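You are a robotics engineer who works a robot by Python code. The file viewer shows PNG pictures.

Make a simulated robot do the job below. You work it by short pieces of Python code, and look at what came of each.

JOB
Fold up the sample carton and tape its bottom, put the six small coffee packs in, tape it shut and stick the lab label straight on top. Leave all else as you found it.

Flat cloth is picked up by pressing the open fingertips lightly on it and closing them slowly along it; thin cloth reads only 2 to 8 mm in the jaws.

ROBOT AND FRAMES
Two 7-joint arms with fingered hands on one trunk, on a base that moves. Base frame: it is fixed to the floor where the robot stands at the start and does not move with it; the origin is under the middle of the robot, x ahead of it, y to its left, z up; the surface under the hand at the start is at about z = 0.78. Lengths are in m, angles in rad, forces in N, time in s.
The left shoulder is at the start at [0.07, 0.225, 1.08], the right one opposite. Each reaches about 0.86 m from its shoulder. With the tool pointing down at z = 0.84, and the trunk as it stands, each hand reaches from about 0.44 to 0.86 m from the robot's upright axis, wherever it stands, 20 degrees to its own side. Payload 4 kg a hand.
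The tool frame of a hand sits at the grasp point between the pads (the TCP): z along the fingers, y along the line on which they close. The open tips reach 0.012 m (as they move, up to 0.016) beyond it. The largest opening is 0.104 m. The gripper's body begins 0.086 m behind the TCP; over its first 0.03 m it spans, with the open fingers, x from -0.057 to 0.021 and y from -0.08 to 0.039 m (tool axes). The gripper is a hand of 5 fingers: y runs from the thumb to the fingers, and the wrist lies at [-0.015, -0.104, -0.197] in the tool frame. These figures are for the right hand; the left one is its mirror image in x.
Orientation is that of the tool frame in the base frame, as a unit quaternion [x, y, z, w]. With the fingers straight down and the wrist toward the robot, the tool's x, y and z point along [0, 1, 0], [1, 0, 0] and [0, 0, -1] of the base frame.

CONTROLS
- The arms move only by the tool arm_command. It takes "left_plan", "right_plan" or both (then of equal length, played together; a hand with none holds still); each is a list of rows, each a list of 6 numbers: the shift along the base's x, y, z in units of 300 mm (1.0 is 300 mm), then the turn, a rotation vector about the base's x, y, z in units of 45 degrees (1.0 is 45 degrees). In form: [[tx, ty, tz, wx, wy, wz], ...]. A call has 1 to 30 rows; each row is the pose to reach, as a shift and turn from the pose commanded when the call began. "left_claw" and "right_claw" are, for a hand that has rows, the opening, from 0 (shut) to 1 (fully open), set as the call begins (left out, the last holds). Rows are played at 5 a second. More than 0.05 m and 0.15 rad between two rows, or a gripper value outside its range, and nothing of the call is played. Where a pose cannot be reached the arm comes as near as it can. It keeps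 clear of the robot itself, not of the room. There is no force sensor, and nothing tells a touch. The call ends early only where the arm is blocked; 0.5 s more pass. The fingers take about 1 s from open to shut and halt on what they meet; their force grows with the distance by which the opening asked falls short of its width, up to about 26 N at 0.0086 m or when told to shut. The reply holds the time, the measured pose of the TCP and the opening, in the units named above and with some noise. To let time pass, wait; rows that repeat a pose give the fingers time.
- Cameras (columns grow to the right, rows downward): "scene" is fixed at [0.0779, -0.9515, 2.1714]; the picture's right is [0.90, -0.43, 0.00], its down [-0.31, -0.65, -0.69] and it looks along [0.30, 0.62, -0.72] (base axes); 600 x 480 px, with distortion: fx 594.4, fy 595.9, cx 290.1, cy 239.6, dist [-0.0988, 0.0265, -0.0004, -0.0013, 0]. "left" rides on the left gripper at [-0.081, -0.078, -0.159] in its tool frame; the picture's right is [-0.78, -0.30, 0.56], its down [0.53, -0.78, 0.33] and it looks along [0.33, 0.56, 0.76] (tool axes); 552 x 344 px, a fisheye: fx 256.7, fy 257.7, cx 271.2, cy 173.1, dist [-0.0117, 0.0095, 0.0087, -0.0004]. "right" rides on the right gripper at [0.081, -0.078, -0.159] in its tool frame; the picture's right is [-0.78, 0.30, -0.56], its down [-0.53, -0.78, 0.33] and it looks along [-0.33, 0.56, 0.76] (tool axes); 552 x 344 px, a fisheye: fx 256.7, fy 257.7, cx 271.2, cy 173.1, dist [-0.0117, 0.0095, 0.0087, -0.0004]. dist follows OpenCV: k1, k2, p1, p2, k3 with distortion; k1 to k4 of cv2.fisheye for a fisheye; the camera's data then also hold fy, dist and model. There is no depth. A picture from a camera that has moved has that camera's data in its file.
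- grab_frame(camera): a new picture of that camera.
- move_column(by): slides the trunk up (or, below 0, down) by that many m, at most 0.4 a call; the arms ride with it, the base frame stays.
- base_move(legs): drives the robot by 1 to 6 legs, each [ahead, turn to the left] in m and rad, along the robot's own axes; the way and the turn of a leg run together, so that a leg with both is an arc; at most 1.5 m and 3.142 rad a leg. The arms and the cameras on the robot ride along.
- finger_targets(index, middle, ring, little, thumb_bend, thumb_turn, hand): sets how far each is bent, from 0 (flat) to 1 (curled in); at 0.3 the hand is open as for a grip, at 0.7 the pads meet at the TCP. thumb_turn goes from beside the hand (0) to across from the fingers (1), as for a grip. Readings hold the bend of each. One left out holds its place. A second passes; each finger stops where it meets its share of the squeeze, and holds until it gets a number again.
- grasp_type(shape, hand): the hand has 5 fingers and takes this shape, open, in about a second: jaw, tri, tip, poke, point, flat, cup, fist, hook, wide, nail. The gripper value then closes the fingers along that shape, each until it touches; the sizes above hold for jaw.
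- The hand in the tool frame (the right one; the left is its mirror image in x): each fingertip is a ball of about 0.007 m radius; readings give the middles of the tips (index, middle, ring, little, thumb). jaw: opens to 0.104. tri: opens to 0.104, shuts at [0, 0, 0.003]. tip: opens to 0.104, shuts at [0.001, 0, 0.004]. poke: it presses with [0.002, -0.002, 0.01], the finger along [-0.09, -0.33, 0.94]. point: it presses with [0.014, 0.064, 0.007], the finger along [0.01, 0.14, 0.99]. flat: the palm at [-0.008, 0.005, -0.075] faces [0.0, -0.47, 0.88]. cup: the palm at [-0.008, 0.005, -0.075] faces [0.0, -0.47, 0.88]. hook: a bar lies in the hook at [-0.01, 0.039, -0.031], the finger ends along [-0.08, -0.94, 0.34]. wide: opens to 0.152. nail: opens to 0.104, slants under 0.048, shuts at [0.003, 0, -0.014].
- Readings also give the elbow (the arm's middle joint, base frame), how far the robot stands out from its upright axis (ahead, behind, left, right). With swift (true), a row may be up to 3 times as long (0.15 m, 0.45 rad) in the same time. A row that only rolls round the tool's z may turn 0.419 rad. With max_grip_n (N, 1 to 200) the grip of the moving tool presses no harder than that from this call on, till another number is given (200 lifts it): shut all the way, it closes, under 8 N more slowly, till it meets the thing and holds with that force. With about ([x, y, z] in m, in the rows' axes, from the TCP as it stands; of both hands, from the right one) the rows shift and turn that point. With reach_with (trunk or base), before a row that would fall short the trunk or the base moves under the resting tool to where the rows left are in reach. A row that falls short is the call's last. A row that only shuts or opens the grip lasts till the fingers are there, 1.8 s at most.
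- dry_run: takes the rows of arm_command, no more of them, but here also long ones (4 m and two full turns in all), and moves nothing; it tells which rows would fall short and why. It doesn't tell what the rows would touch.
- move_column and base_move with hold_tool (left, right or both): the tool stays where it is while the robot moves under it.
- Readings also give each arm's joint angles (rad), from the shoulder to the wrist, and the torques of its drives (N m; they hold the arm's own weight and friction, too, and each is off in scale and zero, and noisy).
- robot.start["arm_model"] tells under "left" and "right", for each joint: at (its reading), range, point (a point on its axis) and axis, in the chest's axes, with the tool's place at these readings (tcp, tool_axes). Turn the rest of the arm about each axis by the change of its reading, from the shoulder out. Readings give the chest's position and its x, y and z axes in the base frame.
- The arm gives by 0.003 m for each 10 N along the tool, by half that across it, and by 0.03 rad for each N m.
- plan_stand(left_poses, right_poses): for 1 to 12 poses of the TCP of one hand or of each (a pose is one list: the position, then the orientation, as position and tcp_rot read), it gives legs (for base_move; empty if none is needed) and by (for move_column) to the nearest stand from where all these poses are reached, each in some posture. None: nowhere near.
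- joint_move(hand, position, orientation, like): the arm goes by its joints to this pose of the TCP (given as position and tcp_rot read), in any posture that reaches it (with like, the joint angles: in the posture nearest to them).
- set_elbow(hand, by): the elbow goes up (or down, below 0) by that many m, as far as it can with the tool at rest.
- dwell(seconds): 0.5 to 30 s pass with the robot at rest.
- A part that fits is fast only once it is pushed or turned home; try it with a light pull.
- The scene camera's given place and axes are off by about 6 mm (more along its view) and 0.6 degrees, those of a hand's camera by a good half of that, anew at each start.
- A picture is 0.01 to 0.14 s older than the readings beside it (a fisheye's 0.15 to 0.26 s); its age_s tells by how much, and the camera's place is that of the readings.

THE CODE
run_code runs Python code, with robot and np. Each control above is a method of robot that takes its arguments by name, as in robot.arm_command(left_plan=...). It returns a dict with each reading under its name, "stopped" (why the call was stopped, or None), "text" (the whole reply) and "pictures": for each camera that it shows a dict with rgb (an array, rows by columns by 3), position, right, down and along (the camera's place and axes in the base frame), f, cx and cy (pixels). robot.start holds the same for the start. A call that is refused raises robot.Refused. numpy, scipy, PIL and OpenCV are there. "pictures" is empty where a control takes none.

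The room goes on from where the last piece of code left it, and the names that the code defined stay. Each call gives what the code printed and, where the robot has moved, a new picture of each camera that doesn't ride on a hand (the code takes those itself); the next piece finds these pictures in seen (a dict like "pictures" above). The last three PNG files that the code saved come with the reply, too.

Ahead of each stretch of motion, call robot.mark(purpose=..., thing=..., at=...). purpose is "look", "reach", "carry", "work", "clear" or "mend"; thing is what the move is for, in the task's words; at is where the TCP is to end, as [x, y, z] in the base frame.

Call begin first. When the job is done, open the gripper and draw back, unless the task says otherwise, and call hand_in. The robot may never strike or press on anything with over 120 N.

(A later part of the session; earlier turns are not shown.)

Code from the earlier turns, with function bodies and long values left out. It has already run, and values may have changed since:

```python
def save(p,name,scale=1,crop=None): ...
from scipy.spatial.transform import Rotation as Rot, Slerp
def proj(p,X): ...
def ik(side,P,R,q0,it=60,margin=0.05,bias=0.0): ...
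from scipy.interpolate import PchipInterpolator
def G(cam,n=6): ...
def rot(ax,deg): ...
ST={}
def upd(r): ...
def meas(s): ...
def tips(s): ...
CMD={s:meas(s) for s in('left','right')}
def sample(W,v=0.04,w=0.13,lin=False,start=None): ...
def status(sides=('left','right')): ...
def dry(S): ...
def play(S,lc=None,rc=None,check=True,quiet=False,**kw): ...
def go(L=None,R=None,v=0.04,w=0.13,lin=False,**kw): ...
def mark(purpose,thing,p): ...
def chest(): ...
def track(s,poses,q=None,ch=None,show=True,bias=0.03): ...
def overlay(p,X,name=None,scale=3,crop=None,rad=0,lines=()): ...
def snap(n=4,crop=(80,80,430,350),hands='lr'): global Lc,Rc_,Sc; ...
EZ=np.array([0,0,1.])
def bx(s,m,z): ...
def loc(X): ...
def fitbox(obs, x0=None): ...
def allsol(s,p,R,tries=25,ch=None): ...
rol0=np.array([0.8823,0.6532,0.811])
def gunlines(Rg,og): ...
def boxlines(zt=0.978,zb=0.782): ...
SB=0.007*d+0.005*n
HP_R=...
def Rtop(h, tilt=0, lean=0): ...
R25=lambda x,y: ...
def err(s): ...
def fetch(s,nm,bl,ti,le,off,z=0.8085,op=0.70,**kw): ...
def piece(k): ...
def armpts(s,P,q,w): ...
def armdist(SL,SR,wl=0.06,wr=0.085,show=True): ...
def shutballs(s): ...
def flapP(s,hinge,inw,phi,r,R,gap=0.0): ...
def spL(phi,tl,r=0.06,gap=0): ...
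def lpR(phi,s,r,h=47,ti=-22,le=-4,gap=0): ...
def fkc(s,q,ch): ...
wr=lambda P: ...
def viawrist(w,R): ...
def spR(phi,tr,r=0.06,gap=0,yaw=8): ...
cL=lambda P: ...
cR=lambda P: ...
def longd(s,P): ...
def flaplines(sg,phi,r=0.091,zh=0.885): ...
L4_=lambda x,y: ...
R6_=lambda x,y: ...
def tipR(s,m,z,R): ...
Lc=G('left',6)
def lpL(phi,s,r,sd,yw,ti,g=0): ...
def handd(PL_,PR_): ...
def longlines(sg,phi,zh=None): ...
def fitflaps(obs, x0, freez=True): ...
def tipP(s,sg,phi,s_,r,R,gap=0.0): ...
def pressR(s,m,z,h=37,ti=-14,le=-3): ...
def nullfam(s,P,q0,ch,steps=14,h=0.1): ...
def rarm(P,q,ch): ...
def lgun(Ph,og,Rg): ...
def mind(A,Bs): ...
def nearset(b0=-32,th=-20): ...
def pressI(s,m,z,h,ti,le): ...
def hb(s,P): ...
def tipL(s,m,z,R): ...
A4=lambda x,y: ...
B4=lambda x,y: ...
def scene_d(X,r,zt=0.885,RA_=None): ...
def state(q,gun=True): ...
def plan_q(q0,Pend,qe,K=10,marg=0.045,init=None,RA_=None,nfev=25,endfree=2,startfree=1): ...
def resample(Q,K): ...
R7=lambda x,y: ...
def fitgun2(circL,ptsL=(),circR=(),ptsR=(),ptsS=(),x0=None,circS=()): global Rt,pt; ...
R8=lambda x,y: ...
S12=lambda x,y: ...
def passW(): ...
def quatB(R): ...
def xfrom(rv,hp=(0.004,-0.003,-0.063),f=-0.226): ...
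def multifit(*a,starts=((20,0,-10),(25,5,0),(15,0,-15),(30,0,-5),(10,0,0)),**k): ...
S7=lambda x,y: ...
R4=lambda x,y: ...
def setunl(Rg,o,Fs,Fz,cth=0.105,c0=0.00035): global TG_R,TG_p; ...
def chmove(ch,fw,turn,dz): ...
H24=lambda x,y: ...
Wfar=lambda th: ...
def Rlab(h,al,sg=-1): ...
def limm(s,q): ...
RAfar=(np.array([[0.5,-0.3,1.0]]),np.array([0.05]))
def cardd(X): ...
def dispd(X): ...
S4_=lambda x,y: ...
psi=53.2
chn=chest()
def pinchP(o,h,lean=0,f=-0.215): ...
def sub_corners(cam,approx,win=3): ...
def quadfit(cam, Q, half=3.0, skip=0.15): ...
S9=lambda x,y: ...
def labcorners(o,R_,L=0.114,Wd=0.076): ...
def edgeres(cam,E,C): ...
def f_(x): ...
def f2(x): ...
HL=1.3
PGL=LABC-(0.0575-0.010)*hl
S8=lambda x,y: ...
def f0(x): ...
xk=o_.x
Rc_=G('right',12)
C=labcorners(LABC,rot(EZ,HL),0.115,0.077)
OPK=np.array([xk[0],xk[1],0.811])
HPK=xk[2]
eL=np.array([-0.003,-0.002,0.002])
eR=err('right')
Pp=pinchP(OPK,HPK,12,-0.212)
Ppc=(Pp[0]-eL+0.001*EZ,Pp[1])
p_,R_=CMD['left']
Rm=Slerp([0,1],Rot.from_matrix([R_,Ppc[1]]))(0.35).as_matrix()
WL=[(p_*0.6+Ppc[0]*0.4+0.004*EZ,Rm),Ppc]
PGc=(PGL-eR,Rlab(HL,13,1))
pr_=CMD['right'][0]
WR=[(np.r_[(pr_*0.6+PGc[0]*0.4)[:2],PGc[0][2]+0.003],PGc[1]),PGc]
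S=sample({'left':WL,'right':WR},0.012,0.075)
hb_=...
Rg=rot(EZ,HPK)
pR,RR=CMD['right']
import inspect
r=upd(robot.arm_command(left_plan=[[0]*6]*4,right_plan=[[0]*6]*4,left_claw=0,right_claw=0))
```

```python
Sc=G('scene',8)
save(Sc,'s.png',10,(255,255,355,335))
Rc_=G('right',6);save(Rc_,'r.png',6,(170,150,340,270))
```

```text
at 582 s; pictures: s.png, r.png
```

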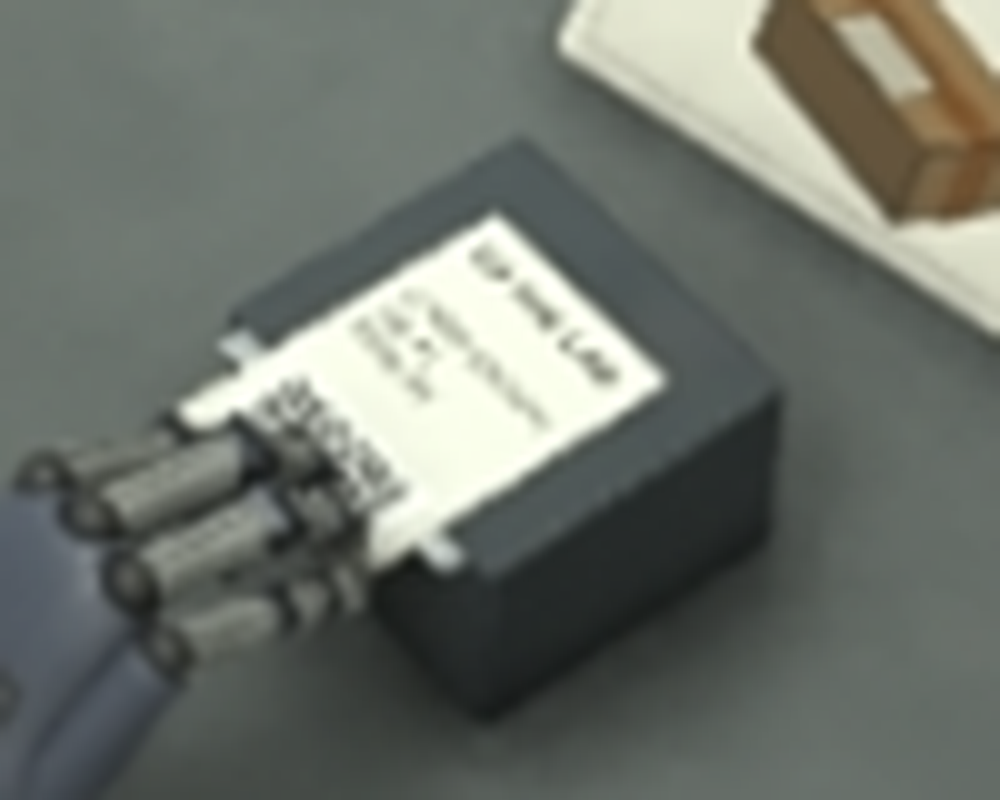

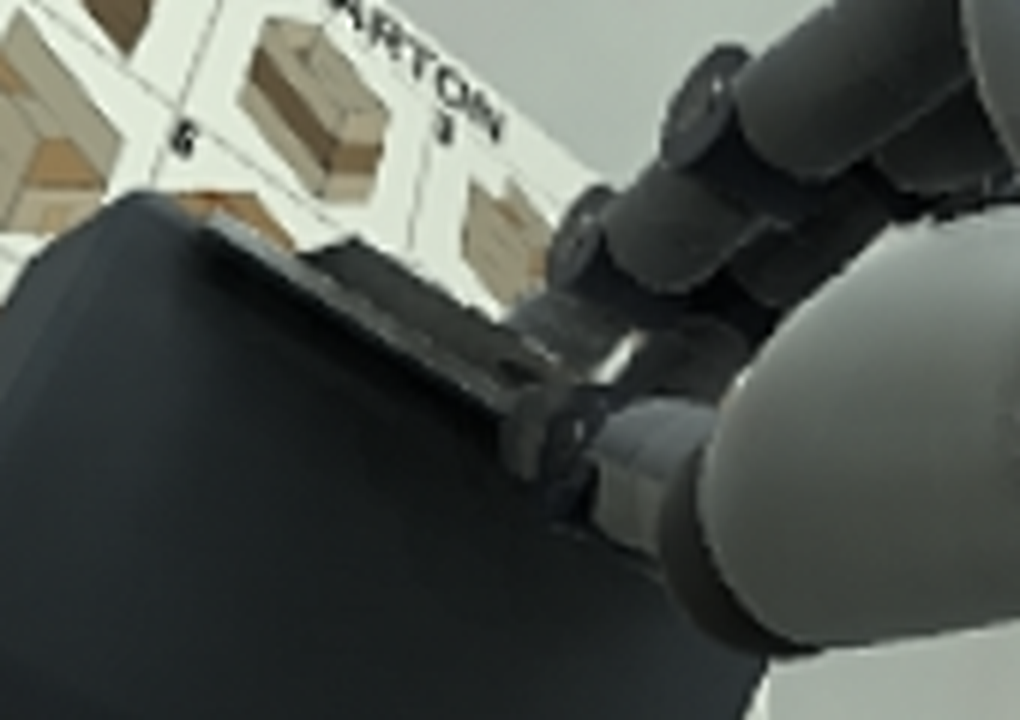

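```python
print(eL)
pL,RL=pinchP(rol0,9.6,12,-0.212)
pR,RR=CMD['right']
print(CMD['left'][0],pL,pR)
tgtR=pR+np.array([-0.05,0,0.04])
S=sample({'left':[(pL-eL,RL)],'right':[(tgtR,RR)]},v=0.028)
print(len(S['left']),dry(S))
mark('carry','tape gun back to its place; lab label off the dispenser',pL)
play(S)
print(ST['right_bend'],ST['left_bend'])
snap(6,crop=(100,90,400,360))
```

```text
[-0.003 -0.002  0.002]
[0.3398 0.668  0.81  ] [0.6681 0.6484 0.811 ] [ 0.491  -0.1759  0.8485]
12 every row is in reach
left fingertips at the last pose, as now bent (base frame): [[0.527, 0.783, 0.808], [0.511, 0.777, 0.805], [0.496, 0.77, 0.804], [0.461, 0.806, 0.819], [0.533, 0.751, 0.808]]
right fingertips at the last pose, as now bent (base frame): [[0.465, -0.073, 0.899], [0.466, -0.09, 0.899], [0.467, -0.107, 0.9], [0.458, -0.123, 0.9], [0.461, -0.08, 0.889]]
left p [0.6686 0.6489 0.812 ] err mm [-2.5 -1.5  3. ] rot [-0.5 -0.7 -0.2] w 0.0176 q [ 0.63  0.09 -0.03  1.07  2.56  1.64 -1.33] elb [0.32 0.56 0.98]
right p [ 0.4341 -0.1695  0.8941] err mm [-6.9  6.4  5.6] rot [-0.8 -0.2 -0.3] w 0.0 q [ 0.71  1.22 -1.99  1.4   1.59  1.68 -0.14] elb [ 0.12 -0.21  1.13]
[0.7, 0.71, 0.71, 0.71, 0.7, 1.0] [0.66, 0.67, 0.68, 0.32, 0.6, 1.0]
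at 585 s; pictures: scene, l.png, r.png, s.png
```

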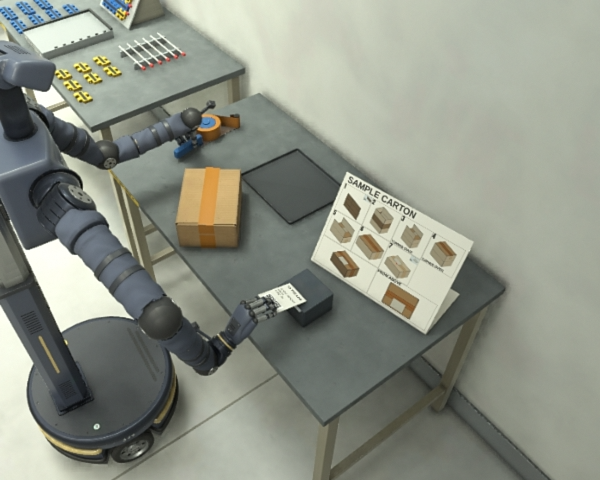

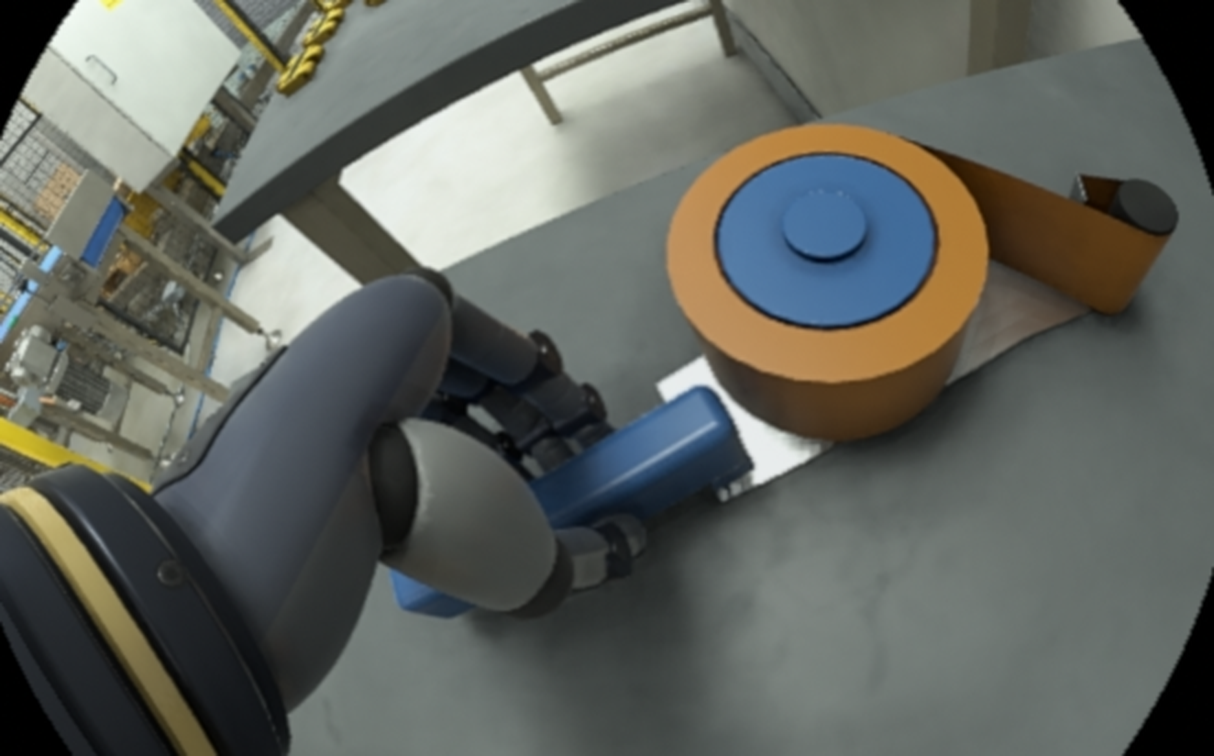

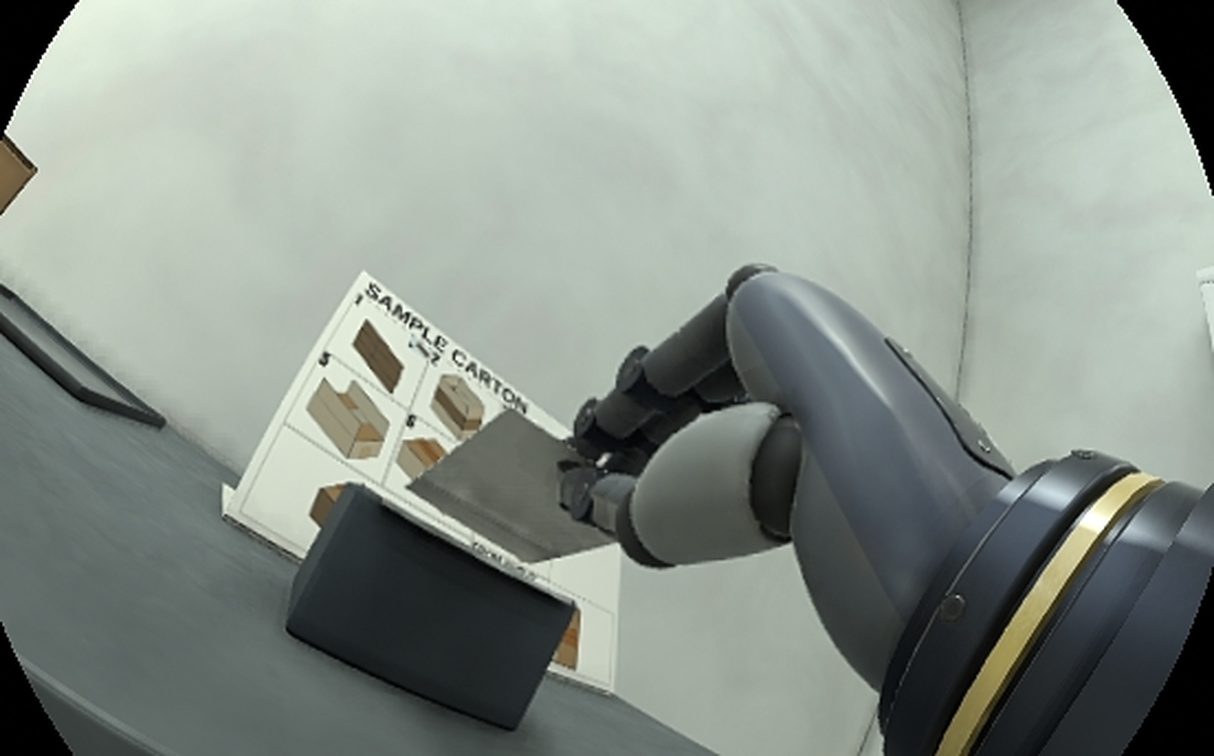

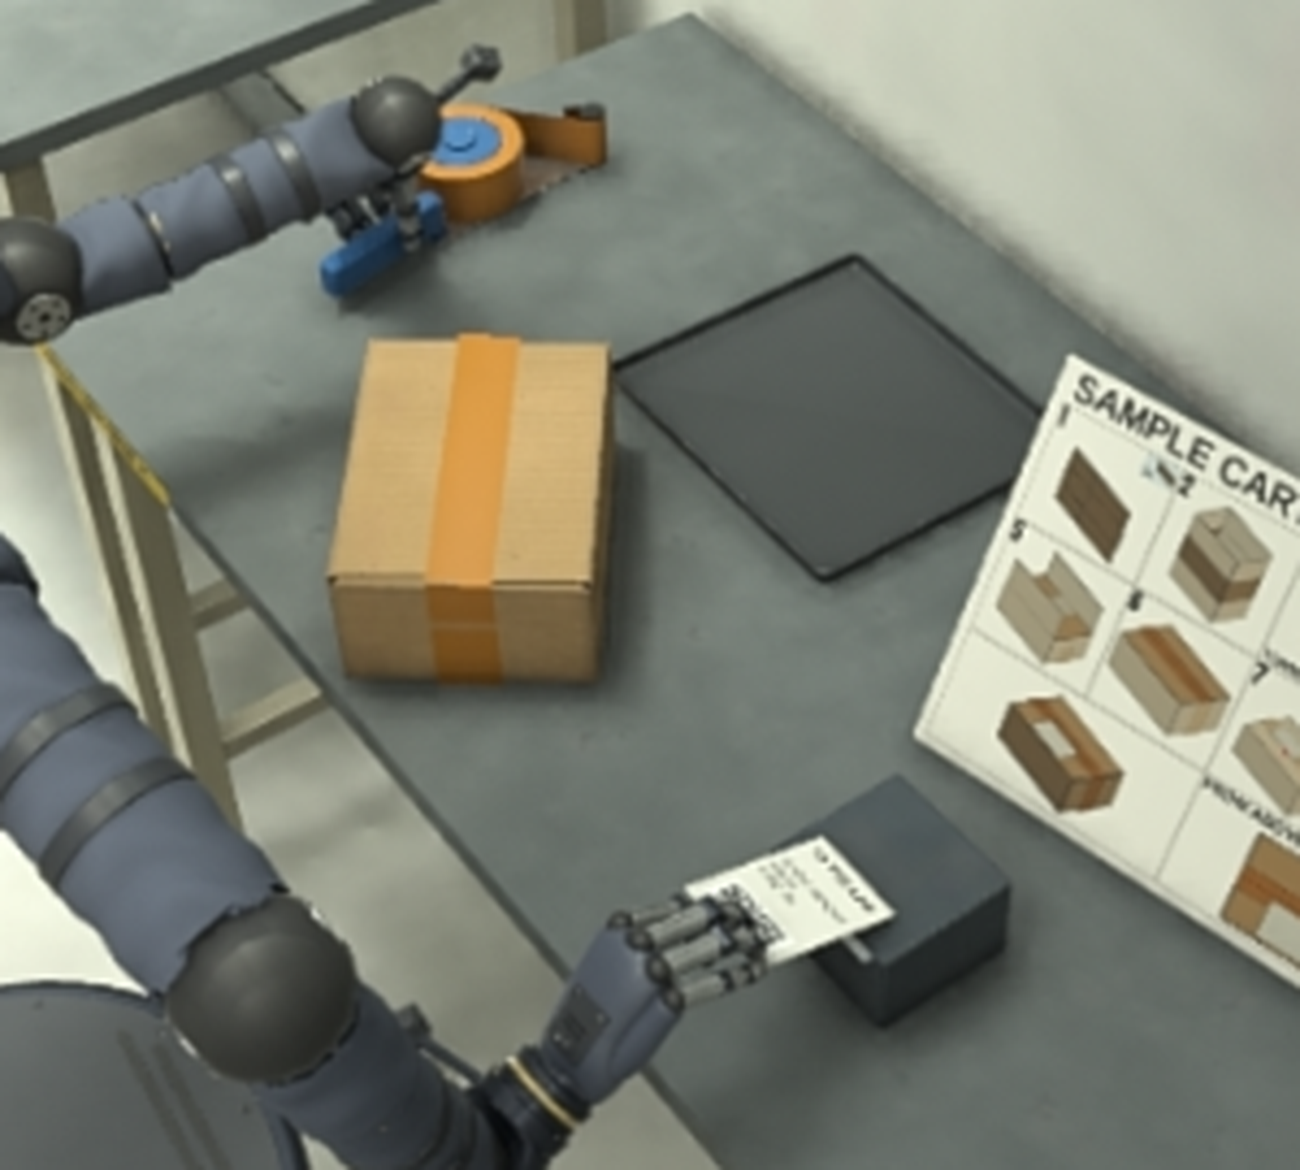

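```python
Sc=G('scene',10);Rc_=G('right',10)
Sb=dict(Sc);Sb['position']=Sc['position']-SB
print(SB)
overlay(Sb,[],'g.png',9,(160,90,260,170),lines=gunlines(rot(EZ,9.6),rol0))
save(Sc,'s.png',12,(240,270,330,330))
save(Rc_,'r.png',9,(170,165,310,270))
```

```text
[0.0013 0.0085 0.    ]
at 585 s; pictures: g.png, s.png, r.png
```

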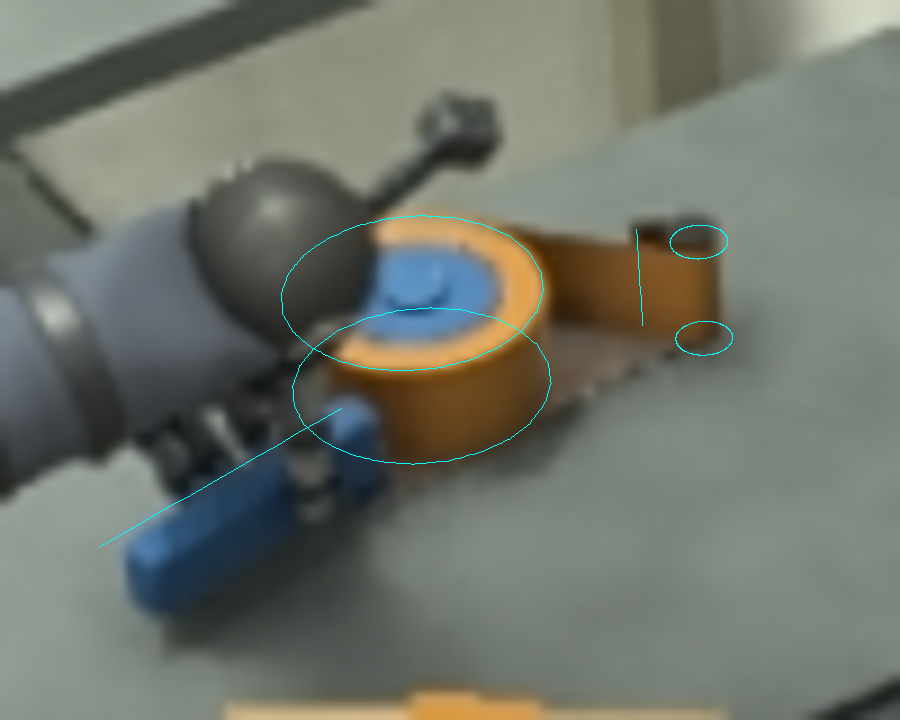

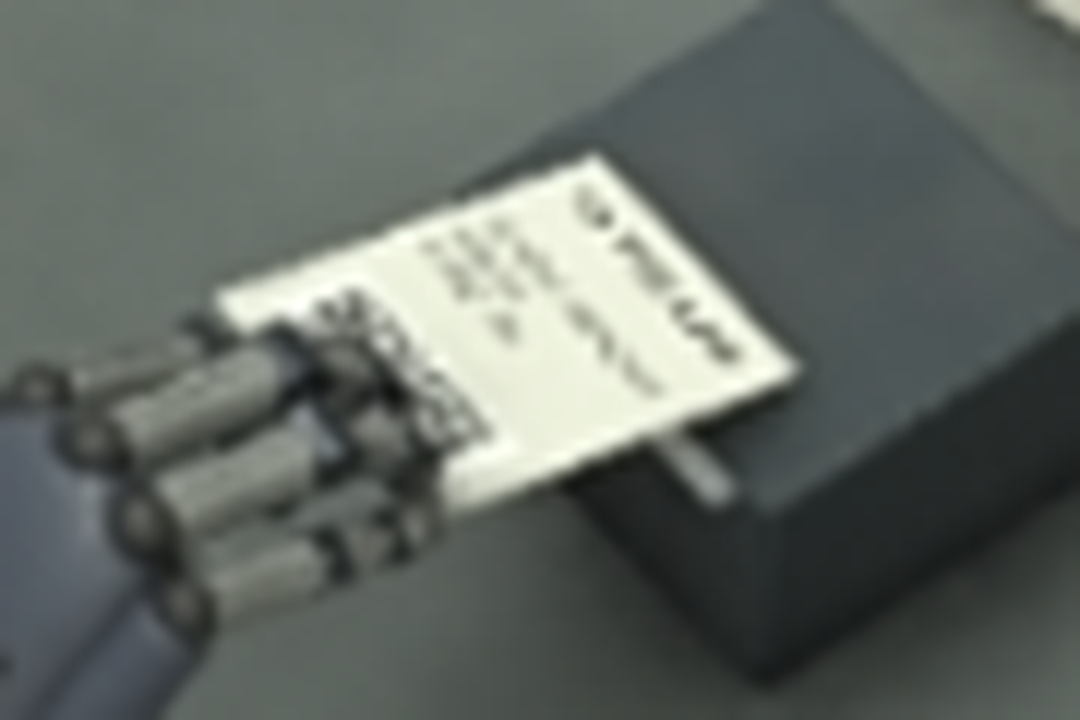

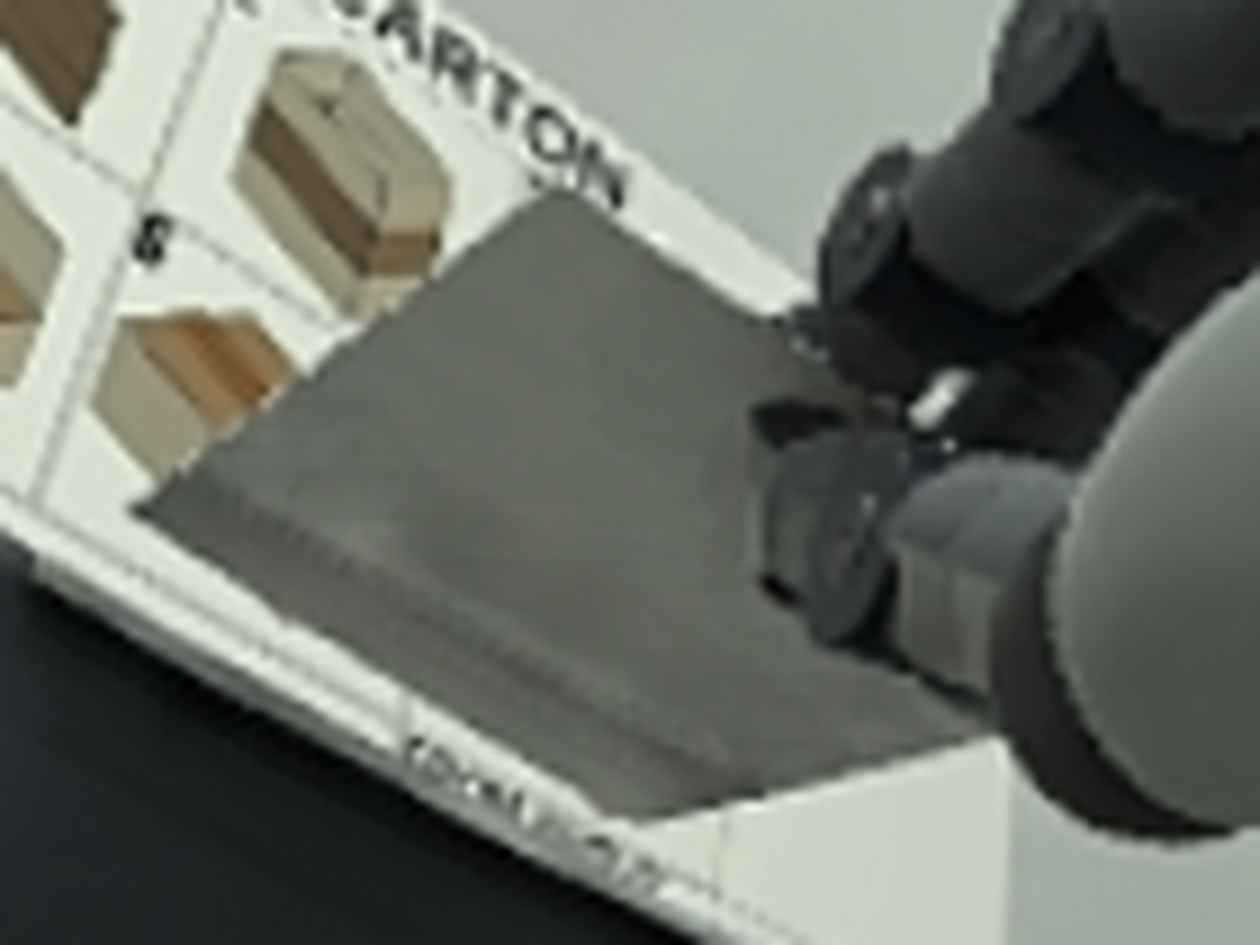

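```python
from scipy.optimize import least_squares
def px(x,y,sc,o): return np.array([(x+0.5)/sc-0.5+o[0],(y+0.5)/sc-0.5+o[1]])
Qs=[px(215,295,12,(240,270)),px(597,155,12,(240,270)),px(803,370,12,(240,270)),px(430,520,12,(240,270))]
Qr=[px(557,185,9,(170,165)),px(130,512,9,(170,165)),px(620,825,9,(170,165))]
def res(x):
    R_=Rot.from_rotvec(x[3:6]).as_matrix();C=labcorners(x[:3],R_,0.115,0.077)
    r=[]
    for i in range(3): r+=list((proj(Sb,C[i])[0]-Qs[i])*0.5)
    for i in range(3): r+=list(proj(Rc_,C[i])[0]-Qr[i])
    return r
s_=least_squares(res,[0.48,-0.169,0.875,0,0.3,0]);x=s_.x;R_=Rot.from_rotvec(x[3:6]).as_matrix()
print(x[:3],Rot.from_matrix(R_).as_euler('ZYX',degrees=True),np.round(s_.fun,2))
C=labcorners(x[:3],R_,0.115,0.077);print(C.round(4));print(tips('right').round(4))
overlay(Rc_,[],'r.png',9,(170,165,310,270),lines=[(C[i],C[(i+1)%4]) for i in range(4)])
overlay(Sb,[],'s.png',12,(240,270,330,330),lines=[(C[i],C[(i+1)%4]) for i in range(4)])
```

```text
[ 0.4858 -0.169   0.8801] [ 1.3381 16.8567  2.9722] [ 0.24 -0.23  0.15 -0.22  0.05 -0.05  0.05  0.07 -0.51 -0.24  0.47  0.21]
[[ 0.4304 -0.1318  0.8986]
 [ 0.5405 -0.1292  0.8653]
 [ 0.5411 -0.2061  0.8615]
 [ 0.4311 -0.2087  0.8948]]
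[[ 0.4389 -0.163   0.8978]
 [ 0.4385 -0.1801  0.8996]
 [ 0.4358 -0.1979  0.8993]
 [ 0.4232 -0.2118  0.9001]
 [ 0.4351 -0.1694  0.8883]]
at 585 s; pictures: r.png, s.png
```

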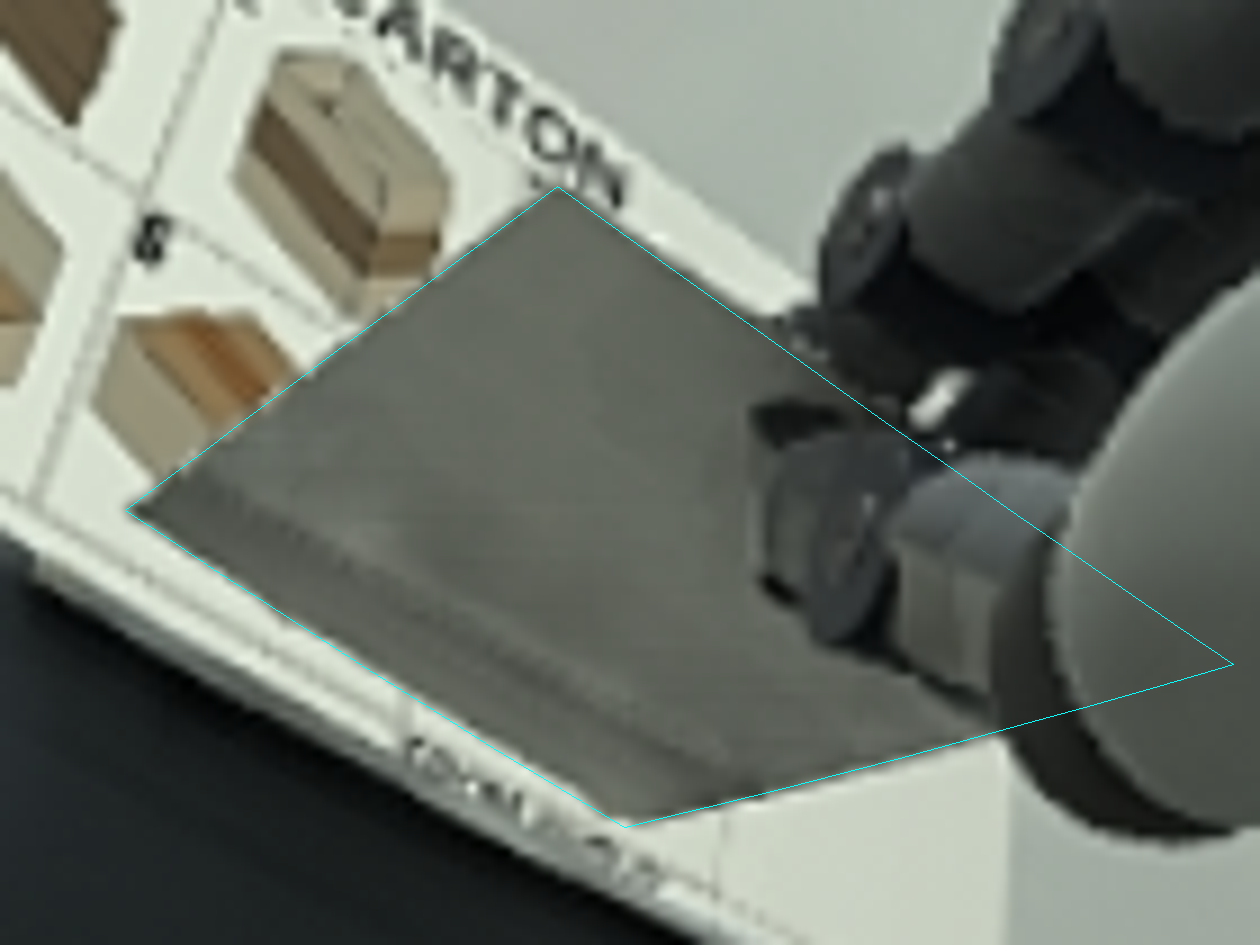

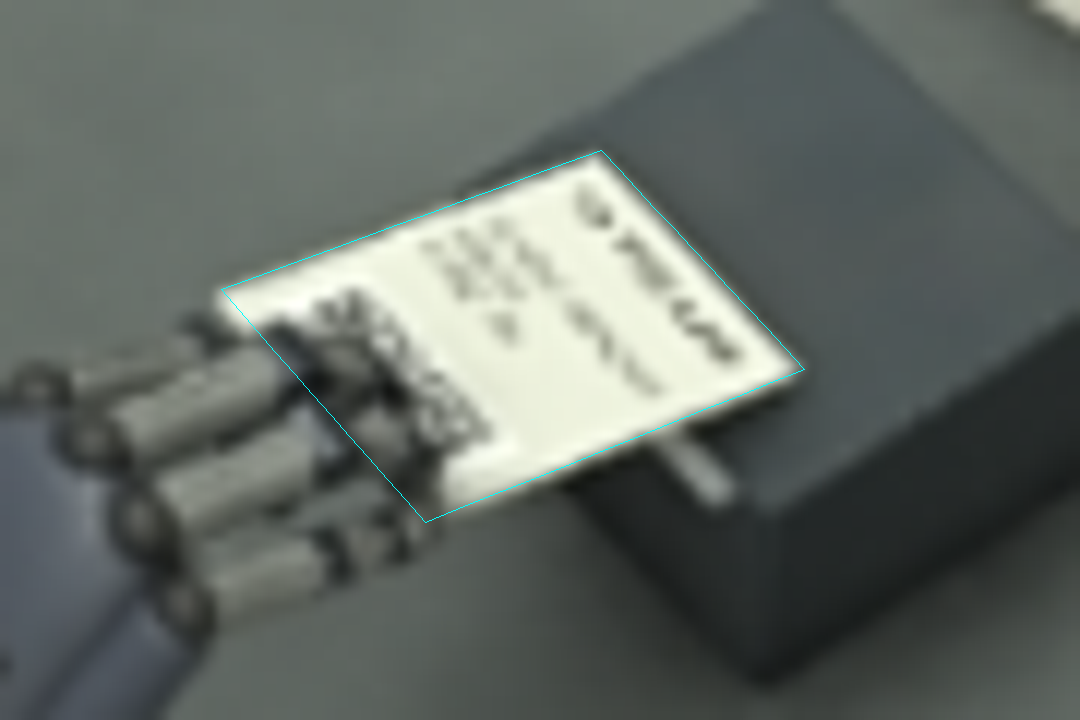

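```python
pm,Rm=meas('right')
LAB_o=Rm.T@(x[:3]-pm);LAB_R=Rm.T@R_
print(LAB_o,Rot.from_matrix(LAB_R).as_euler('ZYX',degrees=True))
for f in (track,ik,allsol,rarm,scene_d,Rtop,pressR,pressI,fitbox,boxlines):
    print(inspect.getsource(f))
```

```text
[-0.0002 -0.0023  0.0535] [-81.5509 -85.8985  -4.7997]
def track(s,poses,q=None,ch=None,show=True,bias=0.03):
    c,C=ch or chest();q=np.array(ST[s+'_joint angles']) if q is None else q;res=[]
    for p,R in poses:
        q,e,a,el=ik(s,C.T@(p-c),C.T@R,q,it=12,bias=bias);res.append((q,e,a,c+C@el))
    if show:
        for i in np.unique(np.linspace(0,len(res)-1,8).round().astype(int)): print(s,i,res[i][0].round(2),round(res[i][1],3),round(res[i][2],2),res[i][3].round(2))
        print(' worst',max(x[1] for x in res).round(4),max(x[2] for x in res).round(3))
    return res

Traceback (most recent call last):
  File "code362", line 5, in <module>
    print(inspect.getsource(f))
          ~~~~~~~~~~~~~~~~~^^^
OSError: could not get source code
at 585 s; pictures: none, as the robot has not moved
```

```python
def labpose(be,h=0.0,m0=-0.047,s0=0.0575,hd=None,roll=0):
    hd=psi if hd is None else hd
    RL_=Rot.from_euler('ZYX',[hd,be,roll],degrees=True).as_matrix()
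    o=bx(s0,m0,0.885+h)-RL_@[0.0575,0,0]
    Rt=RL_@LAB_R.T;return o-Rt@LAB_o,Rt
ch=chest();print(ch[0],chn[0])
q0=np.array(ST['right_joint angles'])
for be in (17,20,23,26,30):
    P=labpose(be);Pm=labpose(be,0.03)
    S=sample({'right':[(np.array([0.44,-0.08,0.96]),Slerp([0,1],Rot.from_matrix([CMD['right'][1],Pm[1]]))(0.3).as_matrix()),Pm,P]})
    tr=track('right',S['right'],show=False);q=tr[-1][0]
    X,r,el=rarm(P,q,ch);b,tb,nb,body,_=scene_d(X,r,RA_=RAfar)
    print(be,loc(P[0]),q.round(2),'e',round(tr[-1][1],4),'box arm',b[:18].min().round(3),'hand',b[18:27].round(3),'fing',b[27:].min().round(3),'tb',tb.min().round(3),'body',body[4:].min().round(3),el.round(2))
    print('   ',dry(S)[:100])
print(HP_R)
```

```text
[0.0198 0.3297 1.2387] [0.0175 0.3285 1.2376]
17 [-0.0491 -0.0464  0.9159] [ 0.67  0.68 -1.4   1.33  0.63  1.    0.23] e 0.0 box arm 0.098 hand [ 0.097  0.07   0.04   0.078  0.076  0.058  0.058  0.028 -0.008] fing 0.018 tb 0.043 body 0.093 [ 0.22 -0.11  1.03]
    every row is in reach
right fingertips at the last pose, as now bent (base frame): [[0.48, 0.344, 0.
20 [-0.0473 -0.0464  0.9215] [ 0.68  0.71 -1.39  1.39  0.63  0.91  0.23] e 0.0 box arm 0.098 hand [ 0.098  0.07   0.04   0.079  0.077  0.068  0.068  0.035 -0.006] fing 0.024 tb 0.06 body 0.096 [ 0.22 -0.12  1.04]
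    every row is in reach
right fingertips at the last pose, as now bent (base frame): [[0.481, 0.345, 0
23 [-0.0453 -0.0464  0.9269] [ 0.71  0.75 -1.41  1.45  0.65  0.83  0.23] e 0.0 box arm 0.099 hand [0.098 0.071 0.042 0.079 0.078 0.078 0.078 0.043 0.   ] fing 0.03 tb 0.077 body 0.099 [ 0.22 -0.12  1.05]
    every row is in reach
right fingertips at the last pose, as now bent (base frame): [[0.482, 0.348, 0
26 [-0.043  -0.0464  0.9322] [ 0.75  0.77 -1.43  1.51  0.67  0.75  0.22] e 0.0 box arm 0.1 hand [0.1   0.073 0.045 0.081 0.08  0.088 0.087 0.052 0.009] fing 0.035 tb 0.094 body 0.102 [ 0.22 -0.13  1.06]
    every row is in reach
right fingertips at the last pose, as now bent (base frame): [[0.483, 0.35, 0.
30 [-0.0394 -0.0464  0.9391] [ 0.8   0.8  -1.45  1.57  0.7   0.64  0.22] e 0.0 box arm 0.103 hand [0.103 0.078 0.052 0.086 0.086 0.1   0.1   0.065 0.022] fing 0.042 tb 0.117 body 0.106 [ 0.23 -0.14  1.07]
    every row is in reach
right fingertips at the last pose, as now bent (base frame): [[0.485, 0.353, 0
[[-0.015 -0.104 -0.197  0.034]
 [-0.015 -0.09  -0.17   0.032]
 [-0.015 -0.075 -0.142  0.031]
 [ 0.084 -0.083 -0.166  0.019]
 [ 0.04  -0.08  -0.155  0.009]
 [-0.042  0.02  -0.095  0.016]
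 [ 0.006  0.024 -0.092  0.016]
 [-0.04  -0.03  -0.115  0.018]
 [-0.045  0.05  -0.05   0.011]
 [ 0.008  0.055 -0.045  0.011]
 [ 0.    -0.055 -0.09   0.024]
 [ 0.    -0.055 -0.04   0.013]]
at 585 s; pictures: scene
```

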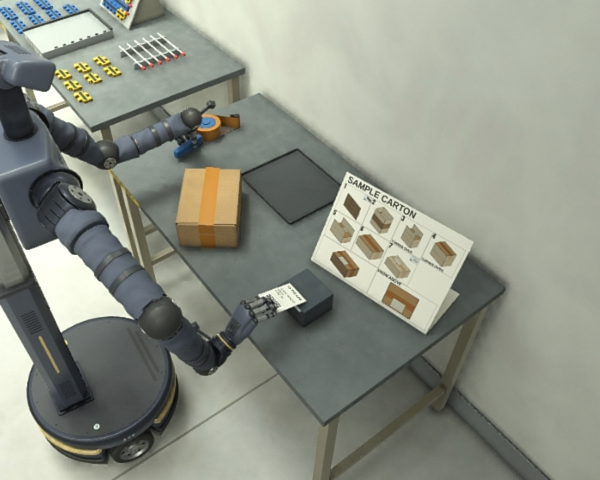

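```python
BE=25
Ppre=labpose(BE,0.02)
W2=labpose(BE,0.04,s0=0.0575-0.10,m0=-0.06,hd=psi-6)
R1=Slerp([0,1],Rot.from_matrix([CMD['right'][1],W2[1]]))(0.3).as_matrix()
W1=(np.array([0.425,-0.095,0.95]),R1)
SR=sample({'right':[W1,W2,Ppre]},v=[0.032,0.036,0.026])['right'];N=len(SR);print(N)
pl,Rl=CMD['left']
WL=np.array([pl,pl,pl+[0,0,0.004],pl+[-0.01,0,0.075],[0.58,0.66,0.93],[0.50,0.665,0.95]]);tL=np.array([0,2,3,7,11,N])
PLs=PchipInterpolator(tL,WL)(np.arange(1,N+1));SL=[(p,Rl) for p in PLs]
S={'left':SL,'right':SR};print(dry(S)[:60])
tr=track('right',SR);tl=track('left',SL)
for P,t in zip(SR,tr):
    X,r,el=rarm(P,t[0],ch);b,tb,nb,body,_=scene_d(X,r,RA_=RAfar)
    C=labcorners(P[0]+P[1]@LAB_o,P[1]@LAB_R,0.115,0.077)
    print(P[0].round(3),'box',b.min().round(3),'tb',tb.min().round(3),'body',body[4:].min().round(3),'lab z',C[:,2].min().round(3),'card',np.min(cardd(C)).round(3),'disp',np.min(dispd(C)).round(3))
```

```text
15
every row is in reach
left fingertips at the last pose, as n
right 0 [ 0.66  1.28 -1.87  1.47  1.48  1.6  -0.12] 0.0 0.0 [ 0.11 -0.22  1.15]
right 2 [ 0.58  1.39 -1.7   1.66  1.3   1.46 -0.15] 0.0 0.0 [ 0.08 -0.22  1.17]
right 4 [ 0.51  1.39 -1.57  1.76  1.17  1.32 -0.15] 0.0 0.0 [ 0.08 -0.22  1.17]
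right 6 [ 0.5   1.33 -1.45  1.83  1.06  1.13 -0.14] 0.0 0.0 [ 0.09 -0.22  1.15]
right 8 [ 0.54  1.21 -1.37  1.85  0.95  0.92 -0.06] 0.0 0.0 [ 0.12 -0.21  1.13]
right 10 [ 0.62  1.08 -1.34  1.79  0.79  0.78  0.1 ] 0.0 0.0 [ 0.15 -0.19  1.1 ]
right 12 [ 0.66  0.94 -1.34  1.71  0.72  0.72  0.15] 0.0 0.0 [ 0.18 -0.17  1.07]
right 14 [ 0.73  0.79 -1.38  1.55  0.65  0.72  0.24] 0.0 0.0 [ 0.22 -0.14  1.06]
 worst 0.0 0.0
left 0 [ 0.65  0.04  0.05  1.03  2.47  1.6  -1.36] 0.0 0.0 [0.32 0.54 0.99]
left 2 [ 0.66 -0.04  0.2   1.04  2.33  1.55 -1.43] 0.0 0.0 [0.32 0.52 0.99]
left 4 [ 0.67 -0.11  0.3   1.14  2.22  1.57 -1.54] 0.0 0.0 [0.33 0.5  0.99]
left 6 [ 0.7  -0.17  0.37  1.26  2.13  1.61 -1.66] 0.0 0.0 [0.33 0.48 1.  ]
left 8 [ 0.64 -0.22  0.39  1.47  2.09  1.67 -1.8 ] 0.0 0.0 [0.31 0.46 0.99]
left 10 [ 0.55 -0.26  0.38  1.71  2.06  1.72 -1.93] 0.0 0.0 [0.28 0.45 0.98]
left 12 [ 0.48 -0.29  0.36  1.89  2.05  1.76 -2.02] 0.0 0.0 [0.26 0.45 0.96]
left 14 [ 0.4  -0.32  0.35  2.05  2.04  1.79 -2.1 ] 0.0 0.0 [0.24 0.44 0.96]
 worst 0.0 0.0
[ 0.433 -0.154  0.912] box 0.295 tb 0.083 body 0.119 lab z 0.878 card 0.193 disp 0.013
[ 0.428 -0.131  0.933] box 0.278 tb 0.105 body 0.12 lab z 0.898 card 0.205 disp 0.033
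[ 0.425 -0.105  0.947] box 0.26 tb 0.12 body 0.12 lab z 0.911 card 0.209 disp 0.046
[ 0.426 -0.078  0.953] box 0.237 tb 0.126 body 0.12 lab z 0.916 card 0.204 disp 0.057
[ 0.43  -0.046  0.958] box 0.21 tb 0.129 body 0.12 lab z 0.92 card 0.196 disp 0.085
[ 0.437 -0.011  0.962] box 0.181 tb 0.132 body 0.119 lab z 0.923 card 0.194 disp 0.122
[0.447 0.026 0.965] box 0.151 tb 0.134 body 0.119 lab z 0.925 card 0.2 disp 0.146
[0.458 0.062 0.967] box 0.122 tb 0.134 body 0.118 lab z 0.926 card 0.213 disp 0.172
[0.471 0.096 0.969] box 0.098 tb 0.133 body 0.117 lab z 0.926 card 0.232 disp 0.202
[0.483 0.127 0.97 ] box 0.082 tb 0.13 body 0.115 lab z 0.926 card 0.254 disp 0.231
[0.495 0.153 0.97 ] box 0.074 tb 0.129 body 0.113 lab z 0.925 card 0.275 disp 0.256
[0.507 0.176 0.969] box 0.071 tb 0.127 body 0.111 lab z 0.923 card 0.286 disp 0.277
[0.521 0.197 0.964] box 0.061 tb 0.122 body 0.108 lab z 0.919 card 0.288 disp 0.295
[0.535 0.215 0.958] box 0.041 tb 0.116 body 0.106 lab z 0.912 card 0.29 disp 0.311
[0.551 0.232 0.95 ] box 0.025 tb 0.109 body 0.103 lab z 0.905 card 0.291 disp 0.325
at 585 s; pictures: scene
```

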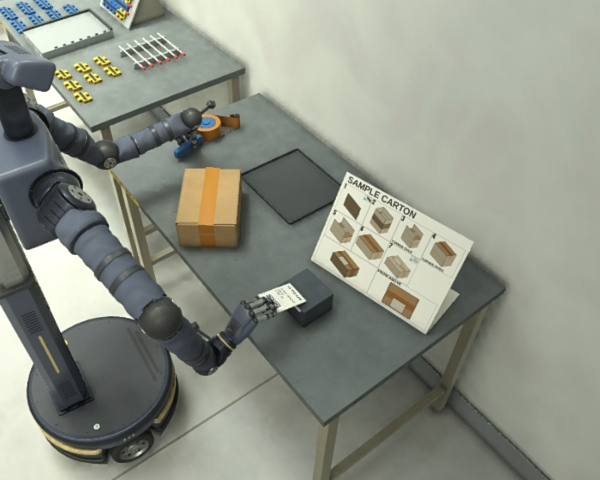

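```python
Rend=rot(EZ,-20)@rot(Rl[:,1],-10)@Rl
WL=np.array([pl,pl,pl+[0,0,0.004],pl+[-0.01,0,0.075],[0.60,0.665,0.92],[0.54,0.68,0.93]]);tL=np.array([0,2,3,7,11,N])
PLs=PchipInterpolator(tL,WL)(np.arange(1,N+1));sl=Slerp([0,1],Rot.from_matrix([Rl,Rend]))
SL=[(p,sl(np.clip((i+1-6)/(N-6),0,1)).as_matrix()) for i,p in enumerate(PLs)]
S={'left':SL,'right':SR};print(dry(S)[:60]);tl=track('left',SL,bias=0.0)
mark('carry','lab label to the carton top; left hand lets go of the gun',Ppre[0])
play(S,lc=0.7)
print(ST['right_bend'],ST['left_bend'])
snap(8,crop=(130,90,330,290),hands='r')
```

```text
every row is in reach
left fingertips at the last pose, as n
left 0 [ 0.64  0.09 -0.03  1.03  2.56  1.63 -1.32] 0.0 0.0 [0.32 0.56 0.99]
left 2 [ 0.65  0.09 -0.03  1.04  2.56  1.64 -1.33] 0.0 0.0 [0.32 0.56 0.99]
left 4 [ 0.65  0.09 -0.03  1.14  2.56  1.72 -1.39] 0.0 0.0 [0.32 0.56 0.99]
left 6 [ 0.62  0.11 -0.04  1.3   2.57  1.8  -1.48] 0.0 0.0 [0.32 0.57 0.98]
left 8 [ 0.52  0.15 -0.03  1.54  2.6   1.84 -1.58] 0.0 0.0 [0.29 0.58 0.97]
left 10 [ 0.4   0.19 -0.01  1.77  2.65  1.86 -1.67] 0.0 0.0 [0.26 0.6  0.95]
left 12 [ 0.28  0.22  0.03  1.95  2.71  1.84 -1.73] 0.0 0.0 [0.22 0.61 0.94]
left 14 [ 0.15  0.25  0.09  2.1   2.79  1.79 -1.77] 0.0 0.0 [0.18 0.63 0.93]
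 worst 0.0 0.0
left p [0.5375 0.6794 0.9309] err mm [-2.5 -0.6  0.9] rot [-0.9 -0.5  0. ] w 0.0726 q [ 0.15  0.21  0.13  2.12  2.78  1.79 -1.82] elb [0.18 0.61 0.92]
right p [0.5444 0.239  0.9563] err mm [-6.5  7.3  5.8] rot [-0.2 -0.8 -0.2] w 0.0 q [ 1.12  0.78 -1.94  1.6   1.13  0.93 -0.06] elb [ 0.27 -0.14  1.12]
[0.7, 0.71, 0.71, 0.71, 0.7, 1.0] [0.42, 0.42, 0.42, 0.42, 0.42, 0.99]
at 589 s; pictures: scene, r.png, s.png
```

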